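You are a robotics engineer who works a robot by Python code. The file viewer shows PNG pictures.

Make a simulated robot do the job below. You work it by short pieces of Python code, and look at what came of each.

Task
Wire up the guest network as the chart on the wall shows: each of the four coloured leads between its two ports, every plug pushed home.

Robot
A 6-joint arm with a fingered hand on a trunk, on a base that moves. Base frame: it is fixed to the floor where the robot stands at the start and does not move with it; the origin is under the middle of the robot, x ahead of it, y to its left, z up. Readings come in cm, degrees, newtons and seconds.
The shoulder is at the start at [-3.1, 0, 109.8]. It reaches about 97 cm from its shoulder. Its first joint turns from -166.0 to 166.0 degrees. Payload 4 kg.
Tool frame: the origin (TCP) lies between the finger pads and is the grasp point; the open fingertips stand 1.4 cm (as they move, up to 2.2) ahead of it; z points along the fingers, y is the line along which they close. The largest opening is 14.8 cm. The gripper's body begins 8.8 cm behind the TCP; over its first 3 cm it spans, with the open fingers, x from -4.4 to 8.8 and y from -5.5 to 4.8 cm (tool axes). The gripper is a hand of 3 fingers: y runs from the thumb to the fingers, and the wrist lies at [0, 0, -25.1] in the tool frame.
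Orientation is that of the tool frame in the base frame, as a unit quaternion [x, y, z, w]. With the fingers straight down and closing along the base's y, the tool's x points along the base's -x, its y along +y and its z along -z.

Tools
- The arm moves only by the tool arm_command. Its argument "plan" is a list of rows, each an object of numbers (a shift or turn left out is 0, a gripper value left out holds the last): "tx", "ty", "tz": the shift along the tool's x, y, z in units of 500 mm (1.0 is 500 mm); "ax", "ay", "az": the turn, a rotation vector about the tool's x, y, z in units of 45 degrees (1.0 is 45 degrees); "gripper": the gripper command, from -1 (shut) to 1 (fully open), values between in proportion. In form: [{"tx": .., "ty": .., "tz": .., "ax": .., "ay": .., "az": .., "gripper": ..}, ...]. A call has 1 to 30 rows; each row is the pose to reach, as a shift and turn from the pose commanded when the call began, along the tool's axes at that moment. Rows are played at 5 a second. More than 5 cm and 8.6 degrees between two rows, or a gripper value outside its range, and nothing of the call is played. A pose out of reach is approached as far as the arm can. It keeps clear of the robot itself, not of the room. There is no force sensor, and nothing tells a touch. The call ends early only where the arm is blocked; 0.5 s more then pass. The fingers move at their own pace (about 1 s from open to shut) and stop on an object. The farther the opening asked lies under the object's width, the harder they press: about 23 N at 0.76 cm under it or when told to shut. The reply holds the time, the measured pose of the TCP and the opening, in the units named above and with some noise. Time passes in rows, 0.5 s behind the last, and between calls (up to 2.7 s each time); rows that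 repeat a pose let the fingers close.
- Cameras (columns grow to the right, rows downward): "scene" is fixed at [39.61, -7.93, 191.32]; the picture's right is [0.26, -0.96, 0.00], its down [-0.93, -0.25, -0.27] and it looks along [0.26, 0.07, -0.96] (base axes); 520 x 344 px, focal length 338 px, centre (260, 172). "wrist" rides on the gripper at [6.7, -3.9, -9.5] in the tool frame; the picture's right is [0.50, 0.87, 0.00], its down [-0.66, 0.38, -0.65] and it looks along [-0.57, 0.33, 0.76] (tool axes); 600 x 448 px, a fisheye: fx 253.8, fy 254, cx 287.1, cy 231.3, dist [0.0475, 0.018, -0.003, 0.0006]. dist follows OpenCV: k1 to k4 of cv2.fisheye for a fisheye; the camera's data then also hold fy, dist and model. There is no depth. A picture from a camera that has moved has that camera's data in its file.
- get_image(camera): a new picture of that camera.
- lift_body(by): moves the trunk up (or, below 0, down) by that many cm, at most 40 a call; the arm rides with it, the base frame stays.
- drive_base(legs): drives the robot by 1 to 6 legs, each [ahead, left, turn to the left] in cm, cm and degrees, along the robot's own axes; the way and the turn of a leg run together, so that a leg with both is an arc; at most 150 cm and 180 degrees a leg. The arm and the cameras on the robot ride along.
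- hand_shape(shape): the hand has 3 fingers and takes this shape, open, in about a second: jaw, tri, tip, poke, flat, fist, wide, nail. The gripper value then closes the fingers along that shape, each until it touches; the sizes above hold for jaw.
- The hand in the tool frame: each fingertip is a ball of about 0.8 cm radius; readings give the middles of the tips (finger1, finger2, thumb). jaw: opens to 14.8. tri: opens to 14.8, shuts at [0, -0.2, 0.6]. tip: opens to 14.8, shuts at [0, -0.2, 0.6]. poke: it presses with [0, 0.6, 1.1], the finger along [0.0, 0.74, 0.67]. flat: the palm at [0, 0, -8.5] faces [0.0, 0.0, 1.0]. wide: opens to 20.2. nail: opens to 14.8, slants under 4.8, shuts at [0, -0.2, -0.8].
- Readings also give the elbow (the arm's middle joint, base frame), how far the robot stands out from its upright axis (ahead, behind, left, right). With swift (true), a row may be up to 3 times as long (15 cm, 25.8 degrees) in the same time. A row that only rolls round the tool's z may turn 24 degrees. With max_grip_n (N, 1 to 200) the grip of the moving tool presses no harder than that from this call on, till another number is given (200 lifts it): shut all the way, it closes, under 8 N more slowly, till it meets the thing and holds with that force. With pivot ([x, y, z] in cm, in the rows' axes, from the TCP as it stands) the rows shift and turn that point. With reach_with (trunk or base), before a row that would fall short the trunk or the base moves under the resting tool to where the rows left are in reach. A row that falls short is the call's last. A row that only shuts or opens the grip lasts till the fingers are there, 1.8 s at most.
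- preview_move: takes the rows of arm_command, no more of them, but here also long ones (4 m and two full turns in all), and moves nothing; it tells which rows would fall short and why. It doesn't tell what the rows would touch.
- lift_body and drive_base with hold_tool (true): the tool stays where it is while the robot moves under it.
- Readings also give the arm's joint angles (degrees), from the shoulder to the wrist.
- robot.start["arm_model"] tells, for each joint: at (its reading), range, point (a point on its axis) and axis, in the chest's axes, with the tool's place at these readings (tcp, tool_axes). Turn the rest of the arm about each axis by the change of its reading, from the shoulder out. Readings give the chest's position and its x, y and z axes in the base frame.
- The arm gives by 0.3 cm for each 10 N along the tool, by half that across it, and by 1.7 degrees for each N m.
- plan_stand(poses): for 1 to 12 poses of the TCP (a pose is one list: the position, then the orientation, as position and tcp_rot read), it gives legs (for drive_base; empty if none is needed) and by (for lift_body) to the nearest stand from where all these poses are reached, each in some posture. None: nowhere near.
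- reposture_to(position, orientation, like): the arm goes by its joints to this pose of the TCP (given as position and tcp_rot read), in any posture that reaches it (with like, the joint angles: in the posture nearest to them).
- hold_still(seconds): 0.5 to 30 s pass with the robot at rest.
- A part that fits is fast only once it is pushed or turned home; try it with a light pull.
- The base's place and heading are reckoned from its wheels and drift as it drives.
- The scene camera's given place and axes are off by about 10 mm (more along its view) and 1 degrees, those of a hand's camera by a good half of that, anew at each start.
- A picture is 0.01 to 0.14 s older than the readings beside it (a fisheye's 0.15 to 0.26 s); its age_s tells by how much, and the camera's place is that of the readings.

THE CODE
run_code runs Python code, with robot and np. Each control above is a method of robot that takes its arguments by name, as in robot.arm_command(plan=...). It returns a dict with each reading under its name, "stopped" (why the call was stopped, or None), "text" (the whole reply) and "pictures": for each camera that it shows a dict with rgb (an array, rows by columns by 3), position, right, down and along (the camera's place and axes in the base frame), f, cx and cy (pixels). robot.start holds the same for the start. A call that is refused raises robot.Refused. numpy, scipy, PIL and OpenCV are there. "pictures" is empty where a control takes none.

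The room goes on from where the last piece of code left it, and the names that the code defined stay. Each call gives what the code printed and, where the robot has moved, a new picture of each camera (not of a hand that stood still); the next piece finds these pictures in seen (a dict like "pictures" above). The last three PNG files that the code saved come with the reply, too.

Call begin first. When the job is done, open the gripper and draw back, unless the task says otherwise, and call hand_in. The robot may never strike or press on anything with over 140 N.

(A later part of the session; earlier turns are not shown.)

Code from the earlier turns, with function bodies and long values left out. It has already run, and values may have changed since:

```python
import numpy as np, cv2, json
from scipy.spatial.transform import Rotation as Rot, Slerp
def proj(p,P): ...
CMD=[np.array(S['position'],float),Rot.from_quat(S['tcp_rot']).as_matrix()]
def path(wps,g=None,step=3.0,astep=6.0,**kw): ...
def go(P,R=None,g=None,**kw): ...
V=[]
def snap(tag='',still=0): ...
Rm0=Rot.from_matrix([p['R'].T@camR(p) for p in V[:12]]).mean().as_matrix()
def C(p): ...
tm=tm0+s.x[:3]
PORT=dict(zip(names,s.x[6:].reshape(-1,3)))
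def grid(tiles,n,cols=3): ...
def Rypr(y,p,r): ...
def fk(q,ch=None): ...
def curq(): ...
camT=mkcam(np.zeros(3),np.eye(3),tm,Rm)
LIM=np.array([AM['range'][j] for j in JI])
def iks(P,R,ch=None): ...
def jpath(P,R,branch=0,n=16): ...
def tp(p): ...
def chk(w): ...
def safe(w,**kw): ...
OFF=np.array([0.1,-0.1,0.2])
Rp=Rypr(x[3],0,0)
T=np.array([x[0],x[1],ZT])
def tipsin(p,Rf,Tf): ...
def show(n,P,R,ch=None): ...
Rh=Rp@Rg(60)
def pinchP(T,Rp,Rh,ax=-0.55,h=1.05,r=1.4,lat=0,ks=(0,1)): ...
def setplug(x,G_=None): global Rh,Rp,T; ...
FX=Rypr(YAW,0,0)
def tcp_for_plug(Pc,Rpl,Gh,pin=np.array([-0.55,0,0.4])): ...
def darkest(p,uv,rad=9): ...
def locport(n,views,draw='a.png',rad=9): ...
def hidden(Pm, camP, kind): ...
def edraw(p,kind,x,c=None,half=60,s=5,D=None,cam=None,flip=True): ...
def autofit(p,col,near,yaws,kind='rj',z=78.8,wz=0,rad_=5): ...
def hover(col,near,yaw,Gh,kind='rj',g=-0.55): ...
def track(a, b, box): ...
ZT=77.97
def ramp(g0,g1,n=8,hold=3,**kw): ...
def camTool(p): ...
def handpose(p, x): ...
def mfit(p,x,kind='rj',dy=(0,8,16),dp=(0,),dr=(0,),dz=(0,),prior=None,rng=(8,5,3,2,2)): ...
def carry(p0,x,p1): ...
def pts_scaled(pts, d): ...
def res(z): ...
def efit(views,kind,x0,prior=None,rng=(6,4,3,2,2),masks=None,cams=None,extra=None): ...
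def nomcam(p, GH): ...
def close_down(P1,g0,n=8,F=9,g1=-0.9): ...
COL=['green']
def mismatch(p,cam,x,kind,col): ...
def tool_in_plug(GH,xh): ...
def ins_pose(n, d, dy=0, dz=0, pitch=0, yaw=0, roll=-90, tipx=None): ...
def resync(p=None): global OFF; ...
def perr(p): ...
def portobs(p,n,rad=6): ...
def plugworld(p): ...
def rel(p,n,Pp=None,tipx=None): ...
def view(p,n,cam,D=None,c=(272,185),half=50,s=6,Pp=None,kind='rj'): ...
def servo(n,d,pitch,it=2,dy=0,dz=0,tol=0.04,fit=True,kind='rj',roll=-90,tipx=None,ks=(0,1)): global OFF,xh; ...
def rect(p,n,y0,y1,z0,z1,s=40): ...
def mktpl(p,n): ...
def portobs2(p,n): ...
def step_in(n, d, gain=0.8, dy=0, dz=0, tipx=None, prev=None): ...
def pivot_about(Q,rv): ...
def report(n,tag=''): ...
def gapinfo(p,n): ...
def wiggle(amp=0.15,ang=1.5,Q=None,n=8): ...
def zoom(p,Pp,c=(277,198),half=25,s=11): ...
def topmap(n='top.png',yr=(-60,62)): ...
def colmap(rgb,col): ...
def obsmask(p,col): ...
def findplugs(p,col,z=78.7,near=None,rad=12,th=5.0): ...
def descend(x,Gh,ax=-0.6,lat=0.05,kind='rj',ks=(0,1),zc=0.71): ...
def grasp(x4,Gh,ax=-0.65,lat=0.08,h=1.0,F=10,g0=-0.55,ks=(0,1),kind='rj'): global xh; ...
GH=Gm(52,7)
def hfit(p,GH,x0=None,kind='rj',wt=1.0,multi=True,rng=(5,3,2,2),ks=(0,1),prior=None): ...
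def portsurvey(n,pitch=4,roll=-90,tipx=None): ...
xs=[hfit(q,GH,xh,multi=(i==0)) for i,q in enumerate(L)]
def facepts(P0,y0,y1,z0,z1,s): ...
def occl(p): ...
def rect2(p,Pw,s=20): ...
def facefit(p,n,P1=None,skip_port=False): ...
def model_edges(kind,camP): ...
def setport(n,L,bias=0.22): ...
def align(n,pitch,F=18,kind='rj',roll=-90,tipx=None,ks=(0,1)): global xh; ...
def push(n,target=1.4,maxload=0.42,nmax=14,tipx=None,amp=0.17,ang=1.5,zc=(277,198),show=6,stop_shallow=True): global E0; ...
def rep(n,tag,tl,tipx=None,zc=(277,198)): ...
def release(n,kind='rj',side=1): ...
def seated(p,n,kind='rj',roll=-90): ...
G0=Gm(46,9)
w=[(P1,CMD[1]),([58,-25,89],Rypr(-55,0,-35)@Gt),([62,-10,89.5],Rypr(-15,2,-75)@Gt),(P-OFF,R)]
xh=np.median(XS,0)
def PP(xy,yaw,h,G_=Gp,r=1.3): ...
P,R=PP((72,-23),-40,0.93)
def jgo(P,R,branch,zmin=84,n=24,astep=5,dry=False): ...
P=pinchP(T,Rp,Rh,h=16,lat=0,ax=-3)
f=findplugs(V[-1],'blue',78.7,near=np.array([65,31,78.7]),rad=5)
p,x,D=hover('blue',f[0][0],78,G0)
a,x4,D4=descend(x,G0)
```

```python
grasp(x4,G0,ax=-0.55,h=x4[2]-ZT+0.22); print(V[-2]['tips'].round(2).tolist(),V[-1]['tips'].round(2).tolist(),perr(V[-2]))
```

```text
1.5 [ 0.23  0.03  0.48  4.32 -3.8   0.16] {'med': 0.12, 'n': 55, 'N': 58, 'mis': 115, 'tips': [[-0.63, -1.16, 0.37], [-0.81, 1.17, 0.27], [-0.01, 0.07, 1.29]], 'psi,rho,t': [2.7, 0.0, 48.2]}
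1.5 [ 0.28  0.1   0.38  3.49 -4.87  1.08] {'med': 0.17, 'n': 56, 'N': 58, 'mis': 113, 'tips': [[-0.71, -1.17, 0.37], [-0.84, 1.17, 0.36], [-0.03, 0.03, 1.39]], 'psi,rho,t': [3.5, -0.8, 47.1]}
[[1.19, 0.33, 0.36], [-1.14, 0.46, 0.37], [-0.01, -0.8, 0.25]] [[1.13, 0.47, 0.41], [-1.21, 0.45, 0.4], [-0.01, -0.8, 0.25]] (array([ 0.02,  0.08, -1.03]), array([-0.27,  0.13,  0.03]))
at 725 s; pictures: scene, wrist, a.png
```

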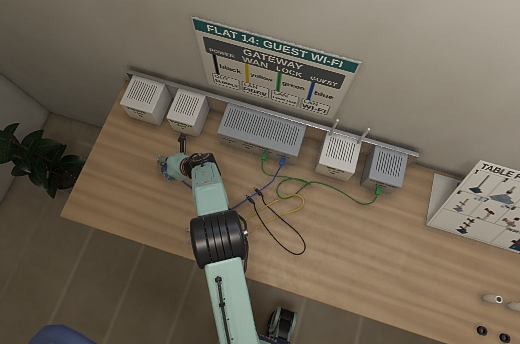

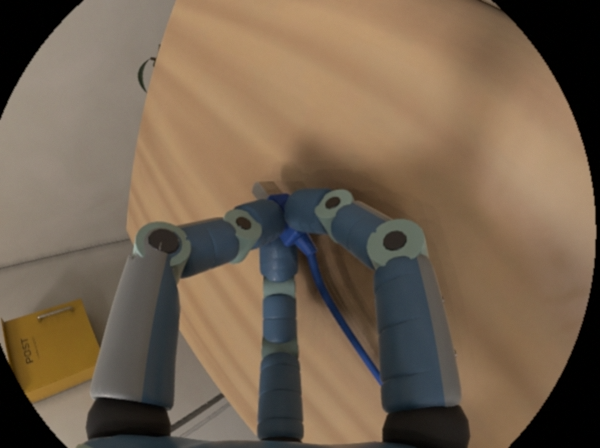

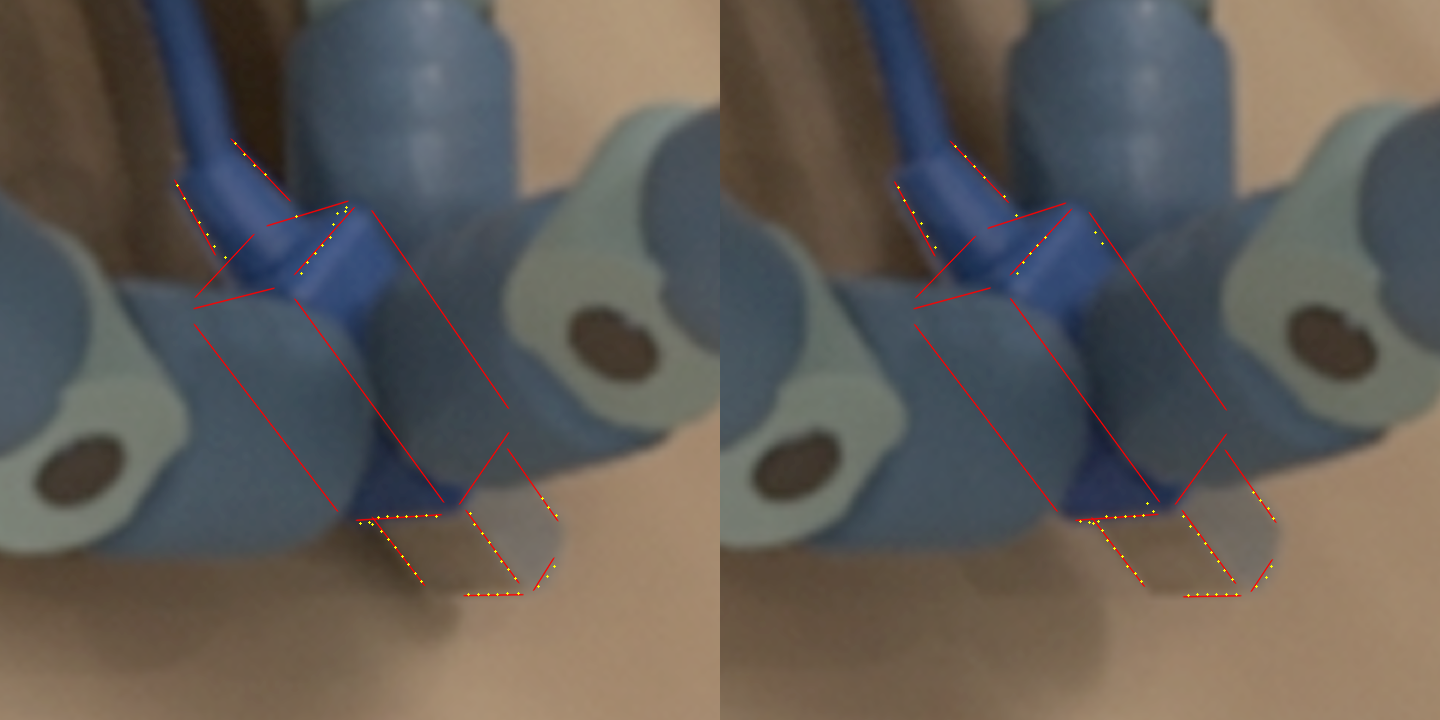

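```python
n='WIFI'
o,Gt=tool_in_plug(GH,xh)
safe([(CMD[0]+[0,0,6],CMD[1]),(np.array([58,20,91.]),CMD[1])],step=2)
Pm=np.array([56,-22,91.]); Rm=Rypr(-10,0,-45)@Gt
show('mid',Pm,Rm)
w=jgo(Pm,Rm,1,dry=True)
for P_,R_ in w[::3]: print(P_.round(1),Rot.from_matrix(R_@Gt.T).as_euler('ZYX',degrees=True).round())
```

```text
mid [-16  27 144  58 -61 122] ok | [ -16   27  144 -122   61  -58] ok
q [ -23.   30.  112.  -95.  -36. -136.] -> [ -16.   27.  144. -122.   61.  -58.] min [ 56.  -22.   81.7] max [58.1 18.2 91. ]
Traceback (most recent call last):
  File "code107", line 6, in <module>
    w=jgo(Pm,Rm,1,dry=True)
  File "code104", line 3, in jgo
    assert Z[:,2].min()>=zmin
           ^^^^^^^^^^^^^^^^^^
AssertionError
at 727 s; pictures: scene, wrist
```

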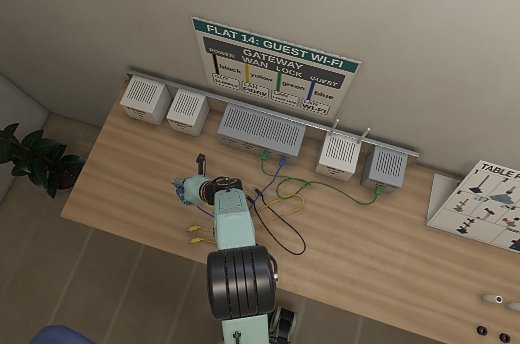

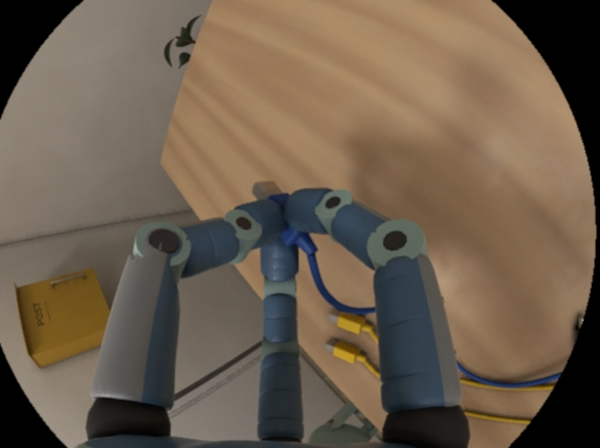

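```python
from scipy.optimize import least_squares
def wpath(P,R,branch,n=30):
    q1=iks(P,R)[branch][0]; q0=curq(); Pa,Ra=fk(q0); dP=CMD[0]-Pa; dR=Rot.from_matrix(CMD[1]@Ra.T).as_rotvec(); w=[]; Q=[]; q=q0.copy()
    for a in np.linspace(0,1,n+1)[1:]:
        Pt=CMD[0]+(P-CMD[0])*a; qw=q0[3:]+(q1-q0)[3:]*a
        s=least_squares(lambda v:fk(np.r_[v,qw])[0]+dP*(1-a)-Pt,q[:3]); q=np.r_[s.x,qw]; assert s.cost<1e-3
        w.append((Pt,Rot.from_rotvec(dR*(1-a)).as_matrix()@Rot.from_matrix(fk(q)[1]).as_matrix())); Q.append(q)
    w[-1]=(np.array(P,float),R); Q=np.array(Q); print('range',Q.min(0).round(),Q.max(0).round())
    assert ((Q>LIM[:,0]+1)&(Q<LIM[:,1]-1)).all()
    return w
Pm=np.array([59,-22,91.]); Rm=Rypr(-10,0,-45)@Gt
w=wpath(Pm,Rm,1)
for P_,R_ in w[::3]: print(P_.round(1),Rot.from_matrix(R_@Gt.T).as_euler('ZYX',degrees=True).round())
```

```text
range [ -22.   15.  113. -121.  -32. -134.] [-14.  29. 139. -96.  59. -62.]
[58.  18.6 91. ] [76.  4.  0.]
[58.1 14.4 91. ] [67. 11. -2.]
[58.2 10.2 91. ] [58. 16. -5.]
[58.3  6.  91. ] [ 48.  20. -11.]
[58.4  1.8 91. ] [ 37.  21. -17.]
[58.5 -2.4 91. ] [ 27.  21. -23.]
[58.6 -6.6 91. ] [ 17.  19. -29.]
[ 58.7 -10.8  91. ] [  8.  15. -35.]
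[ 58.8 -15.   91. ] [  0.  10. -39.]
[ 58.9 -19.2  91. ] [ -6.   4. -43.]
at 727 s; pictures: none, as the robot has not moved
```

```python
r=path(w,step=2,astep=5); print(r['stopped'],curq().round())
P,R=ins_pose(n,6,0,4,pitch=4)
safe([([61,-27,89],Rypr(-5,2,-80)@Gt),(P-OFF,R)],step=2,astep=5); resync(snap('',0.7))
xx,e,D,cam=hfit(V[-1],GH,xh); print(xx,e,V[-1]['tips'].round(2).tolist()); topmap()
```

```text
None [ -14.   27.  139. -121.   59.  -62.]
numpy/_core/fromnumeric.py:3860: RuntimeWarning: Mean of empty slice.
  return _methods._mean(a, axis=axis, dtype=dtype,
numpy/_core/_methods.py:144: RuntimeWarning: invalid value encountered in scalar divide
  ret = ret.dtype.type(ret / rcount)
[ 0.28  0.09  0.38  3.49 -4.87  1.  ] {'med': nan, 'n': 0, 'N': 0, 'mis': 0, 'tips': [[-0.54, -1.21, 0.42], [-0.71, 1.21, 0.52], [-0.19, 0.09, 1.29]], 'psi,rho,t': [3.5, -0.7, 47.1]} [[1.19, 0.32, 0.5], [-1.23, 0.24, 0.39], [-0.07, -0.62, 0.21]]
at 738 s; pictures: scene, wrist, top.png
```

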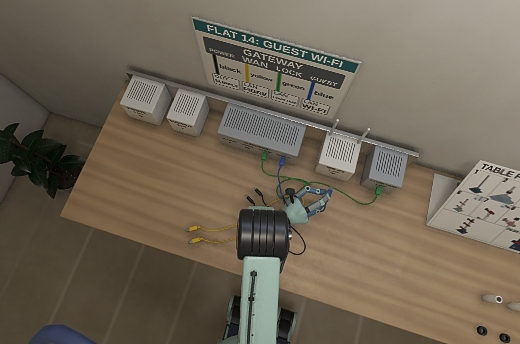

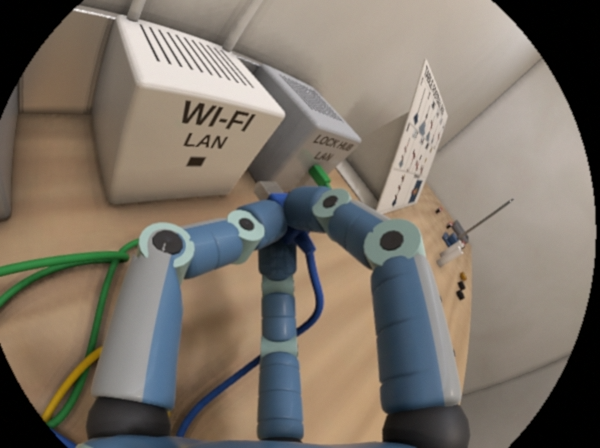

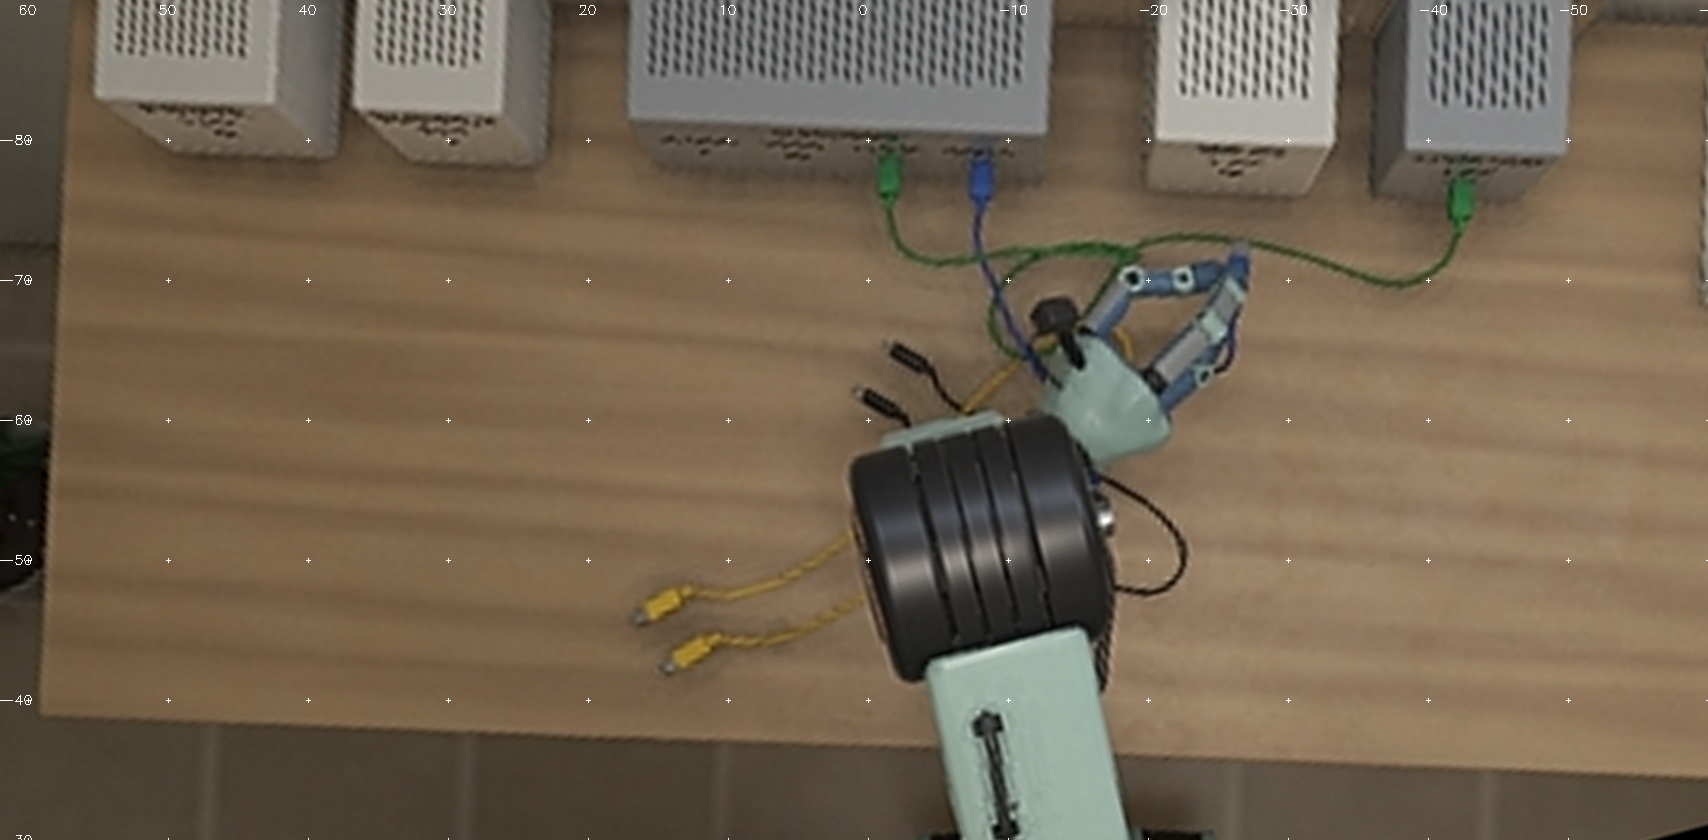

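```python
R=CMD[1]; P0=CMD[0].copy()
Rm=Rypr(-10,2,-70)@Gt
w=[(np.array([60,-32,88.]),Rm),(np.array([58,-45,87.]),Rm),(np.array([62,-44,87.]),Rm),(np.array([65,-35,87]),R),(P0,R)]
print(chk(w))
```

```text
True
at 738 s; pictures: none, as the robot has not moved
```

```python
import linecache
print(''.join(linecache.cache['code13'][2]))
def walk(o,name,d=0):
    if isinstance(o,dict):
        if 'along' in o and 'tips' not in o and d<=3: print(name,list(o.keys()),np.round(o['position'],2))
        elif d<2 and len(o)<30:
            for k,v in o.items(): walk(v,name+f'[{k}]',d+1)
    elif isinstance(o,(list,tuple)) and d<2 and len(o)<30:
        for i,v in enumerate(o): walk(v,name+f'[{i}]',d+1)
for k,v in list(globals().items()):
    if k not in('V','LOG','__builtins__'): walk(v,k)
```

```text
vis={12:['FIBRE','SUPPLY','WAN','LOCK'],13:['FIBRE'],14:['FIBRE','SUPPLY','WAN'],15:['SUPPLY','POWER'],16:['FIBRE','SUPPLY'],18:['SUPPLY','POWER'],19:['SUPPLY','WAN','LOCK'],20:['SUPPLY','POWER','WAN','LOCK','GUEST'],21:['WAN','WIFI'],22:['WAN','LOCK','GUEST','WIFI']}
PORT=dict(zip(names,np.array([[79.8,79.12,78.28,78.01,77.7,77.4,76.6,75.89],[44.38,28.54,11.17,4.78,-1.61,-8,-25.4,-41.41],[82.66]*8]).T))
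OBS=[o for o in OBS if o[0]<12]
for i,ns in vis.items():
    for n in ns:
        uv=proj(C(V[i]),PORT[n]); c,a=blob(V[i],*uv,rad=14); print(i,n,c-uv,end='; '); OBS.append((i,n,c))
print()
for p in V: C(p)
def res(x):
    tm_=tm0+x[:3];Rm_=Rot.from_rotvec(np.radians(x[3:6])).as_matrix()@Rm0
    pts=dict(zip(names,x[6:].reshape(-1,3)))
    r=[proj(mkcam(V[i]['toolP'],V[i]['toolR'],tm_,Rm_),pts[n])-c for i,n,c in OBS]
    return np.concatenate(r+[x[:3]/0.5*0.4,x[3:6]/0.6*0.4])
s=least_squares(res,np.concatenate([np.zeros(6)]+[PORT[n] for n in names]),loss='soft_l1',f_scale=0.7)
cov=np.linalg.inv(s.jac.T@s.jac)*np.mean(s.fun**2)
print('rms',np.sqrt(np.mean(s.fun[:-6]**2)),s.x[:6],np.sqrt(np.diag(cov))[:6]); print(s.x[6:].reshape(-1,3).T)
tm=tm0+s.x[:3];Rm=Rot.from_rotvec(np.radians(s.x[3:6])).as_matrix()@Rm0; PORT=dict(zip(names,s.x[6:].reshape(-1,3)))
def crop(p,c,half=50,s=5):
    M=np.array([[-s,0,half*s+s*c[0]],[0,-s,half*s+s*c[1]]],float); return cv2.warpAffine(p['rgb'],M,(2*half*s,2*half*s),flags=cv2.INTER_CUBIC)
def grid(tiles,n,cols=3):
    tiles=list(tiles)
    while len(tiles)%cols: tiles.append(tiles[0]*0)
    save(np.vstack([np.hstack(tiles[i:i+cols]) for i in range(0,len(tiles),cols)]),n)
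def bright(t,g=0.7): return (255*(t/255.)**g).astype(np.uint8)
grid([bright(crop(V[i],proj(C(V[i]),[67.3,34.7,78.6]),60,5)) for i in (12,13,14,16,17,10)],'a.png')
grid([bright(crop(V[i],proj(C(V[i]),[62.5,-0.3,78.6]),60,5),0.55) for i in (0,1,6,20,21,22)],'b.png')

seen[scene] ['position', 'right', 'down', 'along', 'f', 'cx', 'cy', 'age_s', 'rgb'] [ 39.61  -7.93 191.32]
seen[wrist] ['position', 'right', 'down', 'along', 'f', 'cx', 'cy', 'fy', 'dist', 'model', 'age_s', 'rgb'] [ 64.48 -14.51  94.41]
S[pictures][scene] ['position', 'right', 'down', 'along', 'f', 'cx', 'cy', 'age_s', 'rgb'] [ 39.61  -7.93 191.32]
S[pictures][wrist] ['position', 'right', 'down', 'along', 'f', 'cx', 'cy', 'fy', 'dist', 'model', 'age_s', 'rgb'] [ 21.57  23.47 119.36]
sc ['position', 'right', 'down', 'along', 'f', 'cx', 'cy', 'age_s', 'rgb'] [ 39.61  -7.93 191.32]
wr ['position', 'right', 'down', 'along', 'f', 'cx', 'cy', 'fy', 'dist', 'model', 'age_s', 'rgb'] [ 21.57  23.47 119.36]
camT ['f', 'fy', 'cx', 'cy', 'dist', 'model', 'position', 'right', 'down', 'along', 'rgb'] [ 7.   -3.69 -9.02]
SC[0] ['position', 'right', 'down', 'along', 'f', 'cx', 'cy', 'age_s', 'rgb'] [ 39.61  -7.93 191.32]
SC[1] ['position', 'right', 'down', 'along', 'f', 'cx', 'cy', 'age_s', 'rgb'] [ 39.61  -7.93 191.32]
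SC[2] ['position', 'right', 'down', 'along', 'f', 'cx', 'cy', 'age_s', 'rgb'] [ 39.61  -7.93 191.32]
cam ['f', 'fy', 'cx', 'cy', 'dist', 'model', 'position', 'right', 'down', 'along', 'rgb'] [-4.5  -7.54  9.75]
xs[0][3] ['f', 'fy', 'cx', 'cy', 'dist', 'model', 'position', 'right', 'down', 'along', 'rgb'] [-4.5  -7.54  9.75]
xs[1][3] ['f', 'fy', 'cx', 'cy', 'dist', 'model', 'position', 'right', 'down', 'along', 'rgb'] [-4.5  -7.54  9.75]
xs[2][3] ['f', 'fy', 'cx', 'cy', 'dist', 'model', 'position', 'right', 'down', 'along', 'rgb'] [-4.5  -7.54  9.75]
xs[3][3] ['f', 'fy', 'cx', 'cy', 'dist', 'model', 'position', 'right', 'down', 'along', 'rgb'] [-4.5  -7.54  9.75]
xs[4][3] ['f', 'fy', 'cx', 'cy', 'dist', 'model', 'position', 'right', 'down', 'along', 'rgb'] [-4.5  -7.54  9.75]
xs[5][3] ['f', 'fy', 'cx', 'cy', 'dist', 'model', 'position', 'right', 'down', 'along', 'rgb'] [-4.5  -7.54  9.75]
at 738 s; pictures: none, as the robot has not moved
```

```python
Rm=np.column_stack([camT['right'],camT['down'],camT['along']]); c2=xs[0][3]
print(np.abs(GH@Rm-np.column_stack([c2['right'],c2['down'],c2['along']])).max(), np.degrees(Rot.from_matrix(Rm@Rm0.T).as_rotvec()))
RM_SAVE=Rm.copy(); TM_SAVE=tm.copy()
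xx,e,D,cam=hfit(V[-1],GH,xh); print(xx,e)
r=safe(w,step=2,astep=5); resync(snap('',0.7))
xx,e,D,cam=hfit(V[-1],GH,xh); print(xx,e,V[-1]['tips'].round(2).tolist()); topmap()
```

```text
0.0 [ 0.27 -0.17  0.21]
[ 0.35  0.09  0.33  5.62 -0.17 -2.28] {'med': 0.13, 'n': 57, 'N': 61, 'mis': 119, 'tips': [[-0.68, -1.2, 0.35], [-0.78, 1.21, 0.58], [-0.36, 0.03, 1.32]], 'psi,rho,t': [1.4, 2.3, 51.9]}
[ 0.35  0.1   0.31  5.36  1.42 -1.75] {'med': 0.22, 'n': 60, 'N': 62, 'mis': 128, 'tips': [[-0.67, -1.19, 0.48], [-0.8, 1.21, 0.57], [-0.39, 0.03, 1.34]], 'psi,rho,t': [1.6, 1.7, 53.5]} [[1.17, 0.22, 0.45], [-1.23, 0.24, 0.39], [-0.07, -0.62, 0.21]]
at 744 s; pictures: scene, wrist, top.png
```

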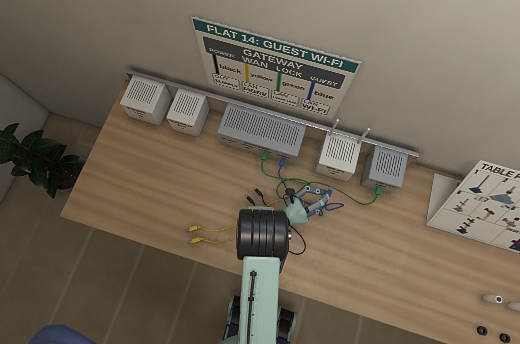

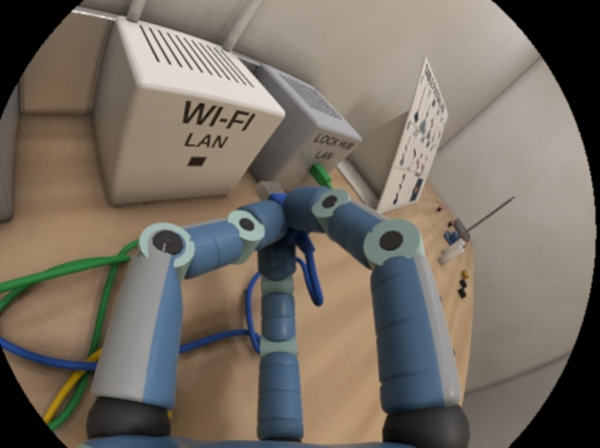

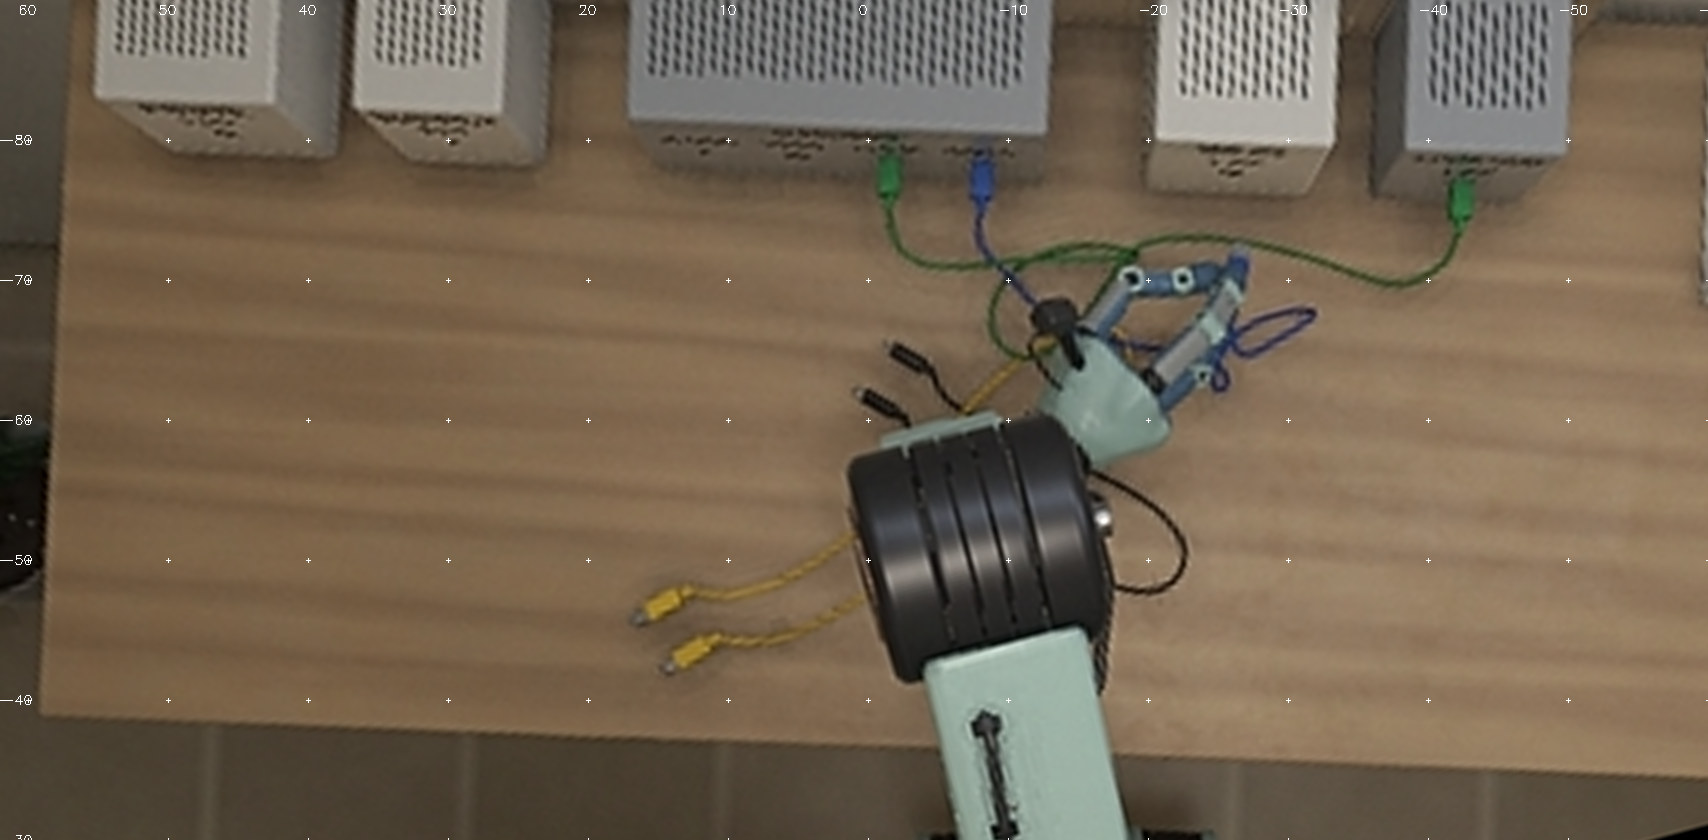

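```python
xh=xx
def portsurvey(n,pitch=4,roll=-90,tipx=None,pts=[(6,0,4),(8,-4,3),(7,3,3),(3,0,3.5),(3.5,-2,2),(2.4,0,1.5)]):
    L=[]
    for d,dy,dz in pts:
        P,R=ins_pose(n,d,dy,dz,pitch,roll=roll,tipx=tipx); safe([(P-OFF,R)],step=1.5); L.append(snap('',0.5))
    return L
L=portsurvey(n,pitch=4)
XS=np.array([hfit(q,GH,xh)[0] for q in L]); print(XS.round(2)); xh=np.median(XS,0)
print(PORT[n]); setport(n,L)
print(hfit(L[-1],GH,xh)[1]); topmap()
```

```text
[[ 0.36  0.11  0.28  5.74  2.   -1.61]
 [ 0.36  0.12  0.27  5.88  2.29 -0.81]
 [ 0.37  0.13  0.28  5.4   1.07  0.39]
 [ 0.35  0.12  0.26  6.55  3.24 -0.72]
 [ 0.3   0.1   0.26  5.65  3.4  -1.41]
 [ 0.31  0.15  0.21  5.71  3.7   0.96]]
[ 76.67 -25.54  82.93]
WIFI mean [ 76.63 -25.67  83.  ] sd [0.08 0.07 0.08]
{'med': 0.17, 'n': 62, 'N': 68, 'mis': 133, 'tips': [[-0.62, -1.17, 0.5], [-0.79, 1.18, 0.59], [-0.43, 0.04, 1.42]], 'psi,rho,t': [1.3, -1.0, 55.7]}
at 753 s; pictures: scene, wrist, top.png
```

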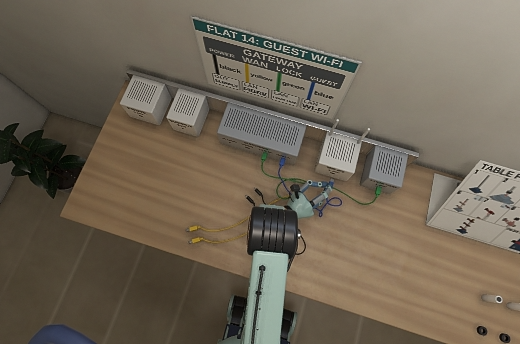

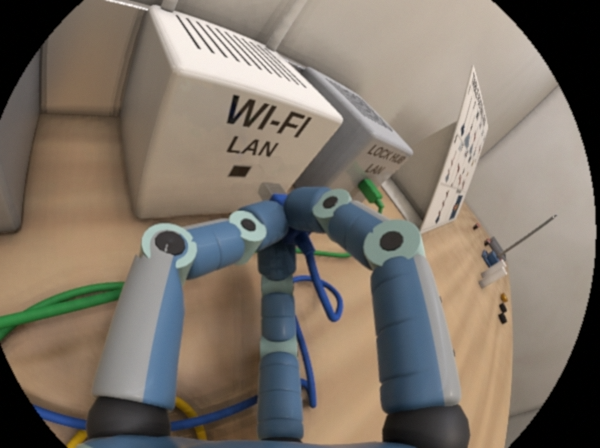

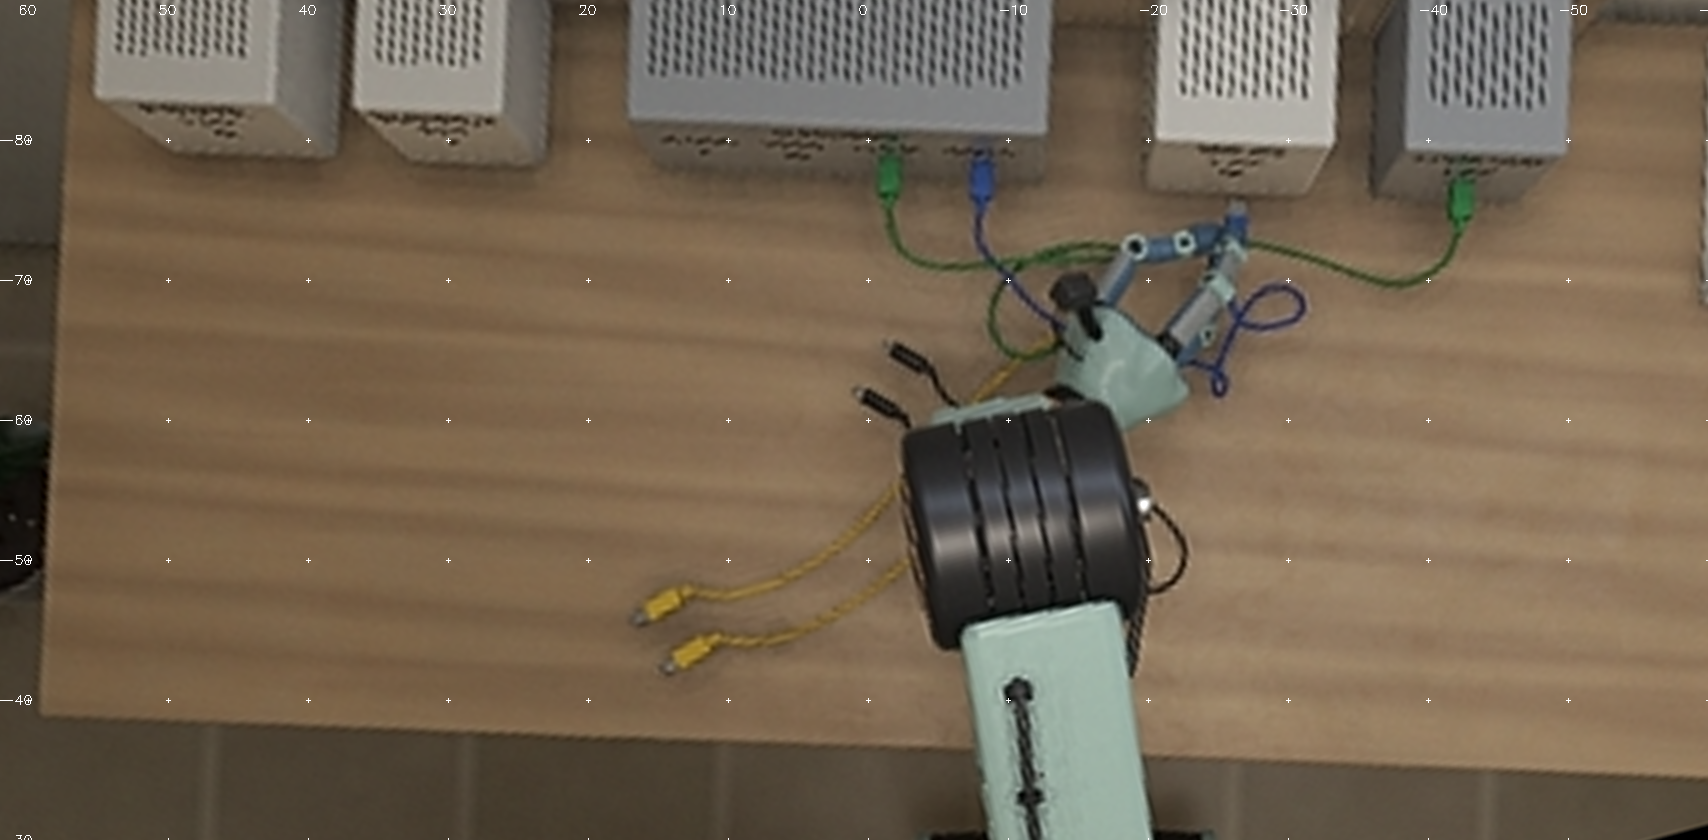

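```python
align(n,4)
print([ (FX.T@(tp(q)[0]-q['cP']-OFF)).round(2) for q in V[-4:]], V[-1]['tips'].round(2).tolist())
```

```text
[0.33 0.16 0.16 5.41 2.46 0.65] {'med': 0.21, 'n': 57, 'N': 63, 'mis': 127, 'tips': [[-0.64, -1.14, 0.72], [-0.79, 1.16, 0.65], [-0.7, 0.01, 1.31]], 'psi,rho,t': [1.6, -0.7, 54.4]}
d 2.2 tip [-2.14 -0.21  0.05] ang [  0.01   3.93 -90.23] [2.0, -0.6, 54.4] 55 120
d 2.2 tip [-2.2   0.06 -0.06] ang [  0.22   3.87 -90.52] [1.9, 0.0, 54.1] 58 133
d 1.2 tip [-1.02 -0.09 -0.18] ang [  0.24   4.38 -90.62] [1.7, 0.4, 54.2] 57 115
d 1.2 tip [-1.15  0.04 -0.06] ang [  0.32   4.43 -90.8 ] [1.7, 0.4, 54.1] 56 128
WIFI mean [ 76.64 -25.65  83.  ] sd [0.09 0.06 0.07]
xh [ 0.37  0.14  0.15  5.22  2.16 -0.26] [0.03 0.   0.02 0.08 0.22 0.33]
d 0.5 tip [-0.64  0.01  0.1 ] ang [  0.35   4.43 -90.76] perr [-0.04  0.2  -0.02] [-0.25  0.35  0.25] 0.95
d 0.25 tip [-0.23 -0.14  0.  ] ang [  0.3    4.36 -90.8 ] perr [-0.02  0.08 -0.08] [-0.29  0.29  0.2 ] 0.9
[array([ 0.06,  0.05, -0.04]), array([-0.04, -0.  , -0.05]), array([-0.04,  0.2 , -0.02]), array([-0.03,  0.08, -0.08])] [[1.13, 0.18, 0.47], [-1.23, 0.29, 0.43], [0.08, -0.44, 0.18]]
at 761 s; pictures: scene, wrist, a.png
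```

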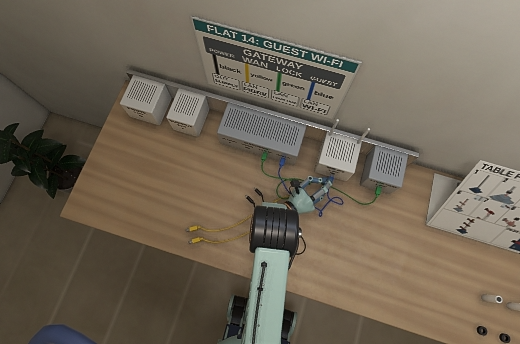

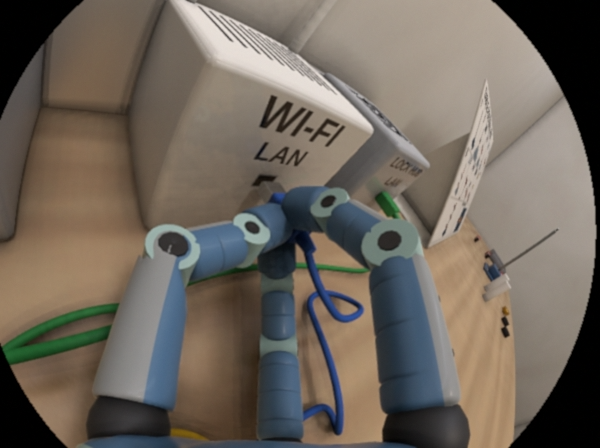

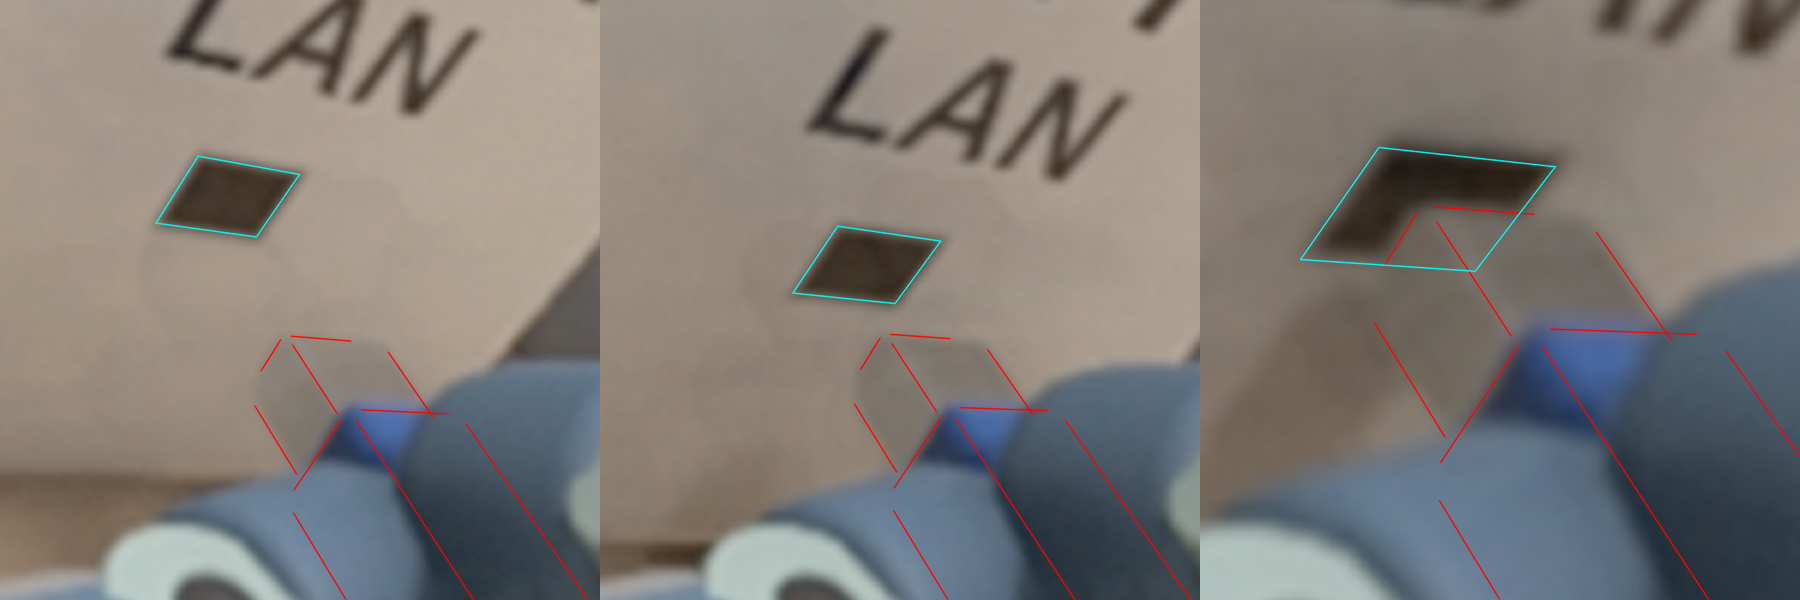

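```python
E0=np.mean([FX.T@(tp(q)[0]-q['cP']-OFF) for q in V[-4:]],0)
p,Pp=step_in(n,0.18)
push(n)
print(V[-1]['tips'].round(2).tolist(), perr(V[-1]))
```

```text
d 0.18 tip [-0.29  0.17  0.07] ang [  0.3    4.44 -90.77] perr [-0.18  0.19  0.06] [-0.26  0.37  0.2 ] 0.98
0 push tip [ 0.01  0.05 -0.03] err [-0.06  0.07  0.01] 0.96
1 push tip [ 0.12 -0.01 -0.02] err [-0.11  0.04  0.03] 0.95
2 push tip [ 0.28 -0.02  0.  ] err [-0.14  0.08  0.01] 0.94
3 push tip [0.32 0.02 0.01] err [-0.31  0.1   0.02] 0.95
4 push tip [ 0.54 -0.   -0.07] err [-0.34  0.07 -0.02] 0.94
5 wig tip [ 0.75 -0.01  0.  ] err [-0.29  0.21  0.  ] 0.85
6 wig tip [ 0.86 -0.02 -0.06] err [-0.42  0.15  0.04] 0.92
7 wig tip [ 1.01 -0.05 -0.11] err [-0.44  0.31 -0.12] 0.89
8 wig tip [ 1.    0.01 -0.11] err [-0.56  0.2  -0.01] 0.97
9 wig tip [ 1.05 -0.01 -0.1 ] err [-0.51  0.17  0.  ] 0.96
10 wig tip [ 1.17 -0.08 -0.12] err [-0.24  0.3  -0.11] 0.9
11 wig tip [ 1.29 -0.07 -0.17] err [-0.45  0.24 -0.11] 0.96
12 wig tip [ 1.31 -0.01 -0.01] err [-0.25  0.4   0.08] 0.89
13 wig tip [ 1.51 -0.12 -0.15] err [-0.35  0.36 -0.14] 0.91
[[1.1, 0.17, 0.44], [-1.21, 0.29, 0.38], [-0.03, -0.28, 0.14]] (array([-0.34,  0.46, -0.19]), array([-0.31,  0.35, -0.06]))
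at 813 s; pictures: scene, wrist, a.png
```

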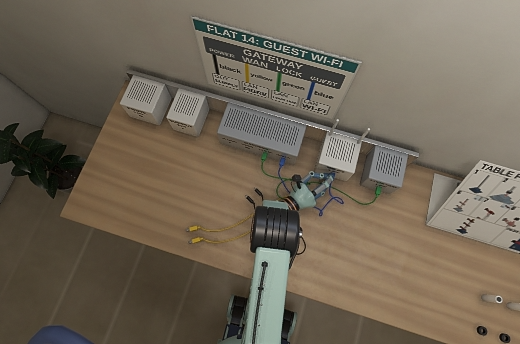

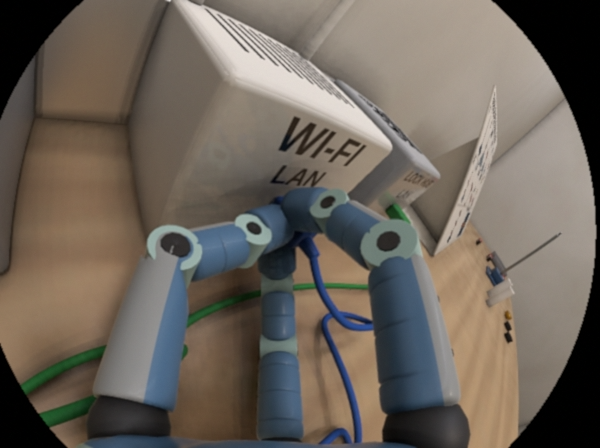

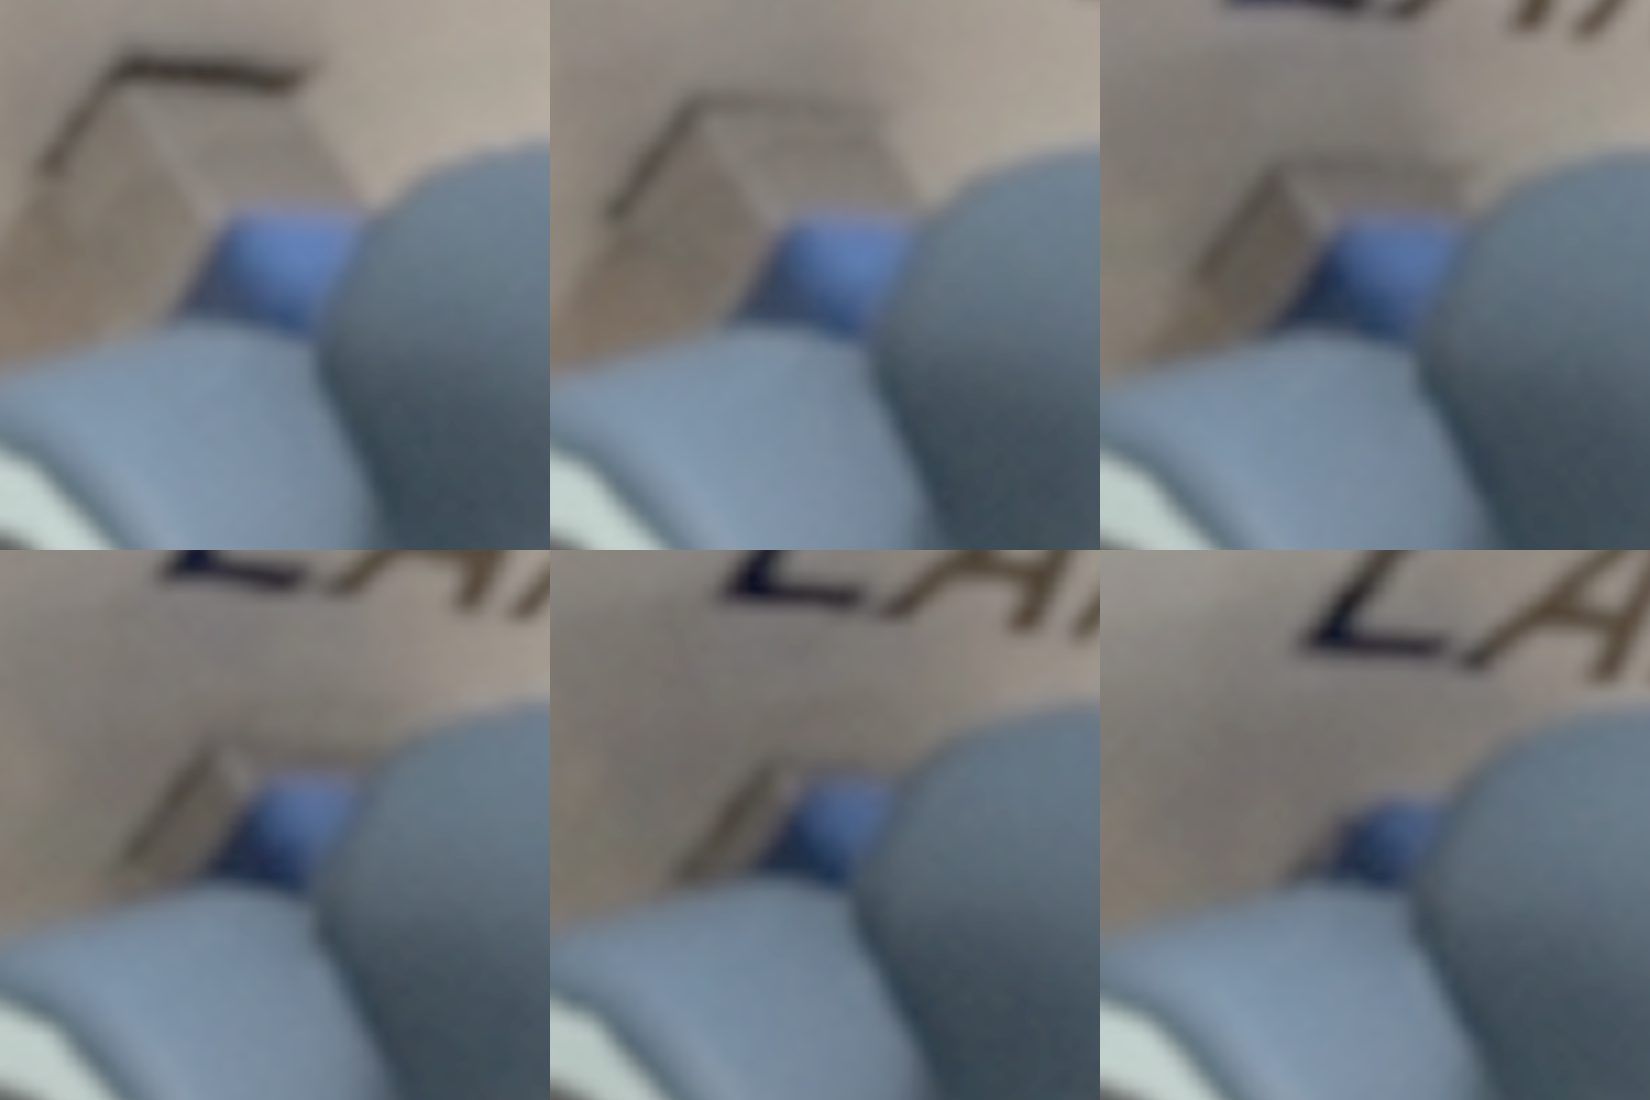

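```python
go(CMD[0]+FX@[0.25,-0.08,0],step=0.1); wiggle(0.12,1.0,PORT[n]+FX@[0.4,0,0]); tl=[]; rep(n,'a',tl)
go(CMD[0]+FX@[0.12,-0.03,0],step=0.1); wiggle(0.1,0)
a,b=release(n)
grid([*seated(a,n),*seated(b,n)],'a.png',2)
```

```text
a tip [ 1.57 -0.05 -0.14] err [-0.57  0.45 -0.09] 0.93
before tip [ 1.6   0.06 -0.09] err [-0.65  0.54  0.03] 0.93
WIFI body front rel. port [-0.   -0.02  0.02] angles [2.16 1.04 0.12] 67 0.23 0.96
WIFI body front rel. port [ 0.02 -0.02  0.01] angles [1.83 1.17 0.48] 77 0.2 0.97
at 830 s; pictures: scene, wrist, a.png
```

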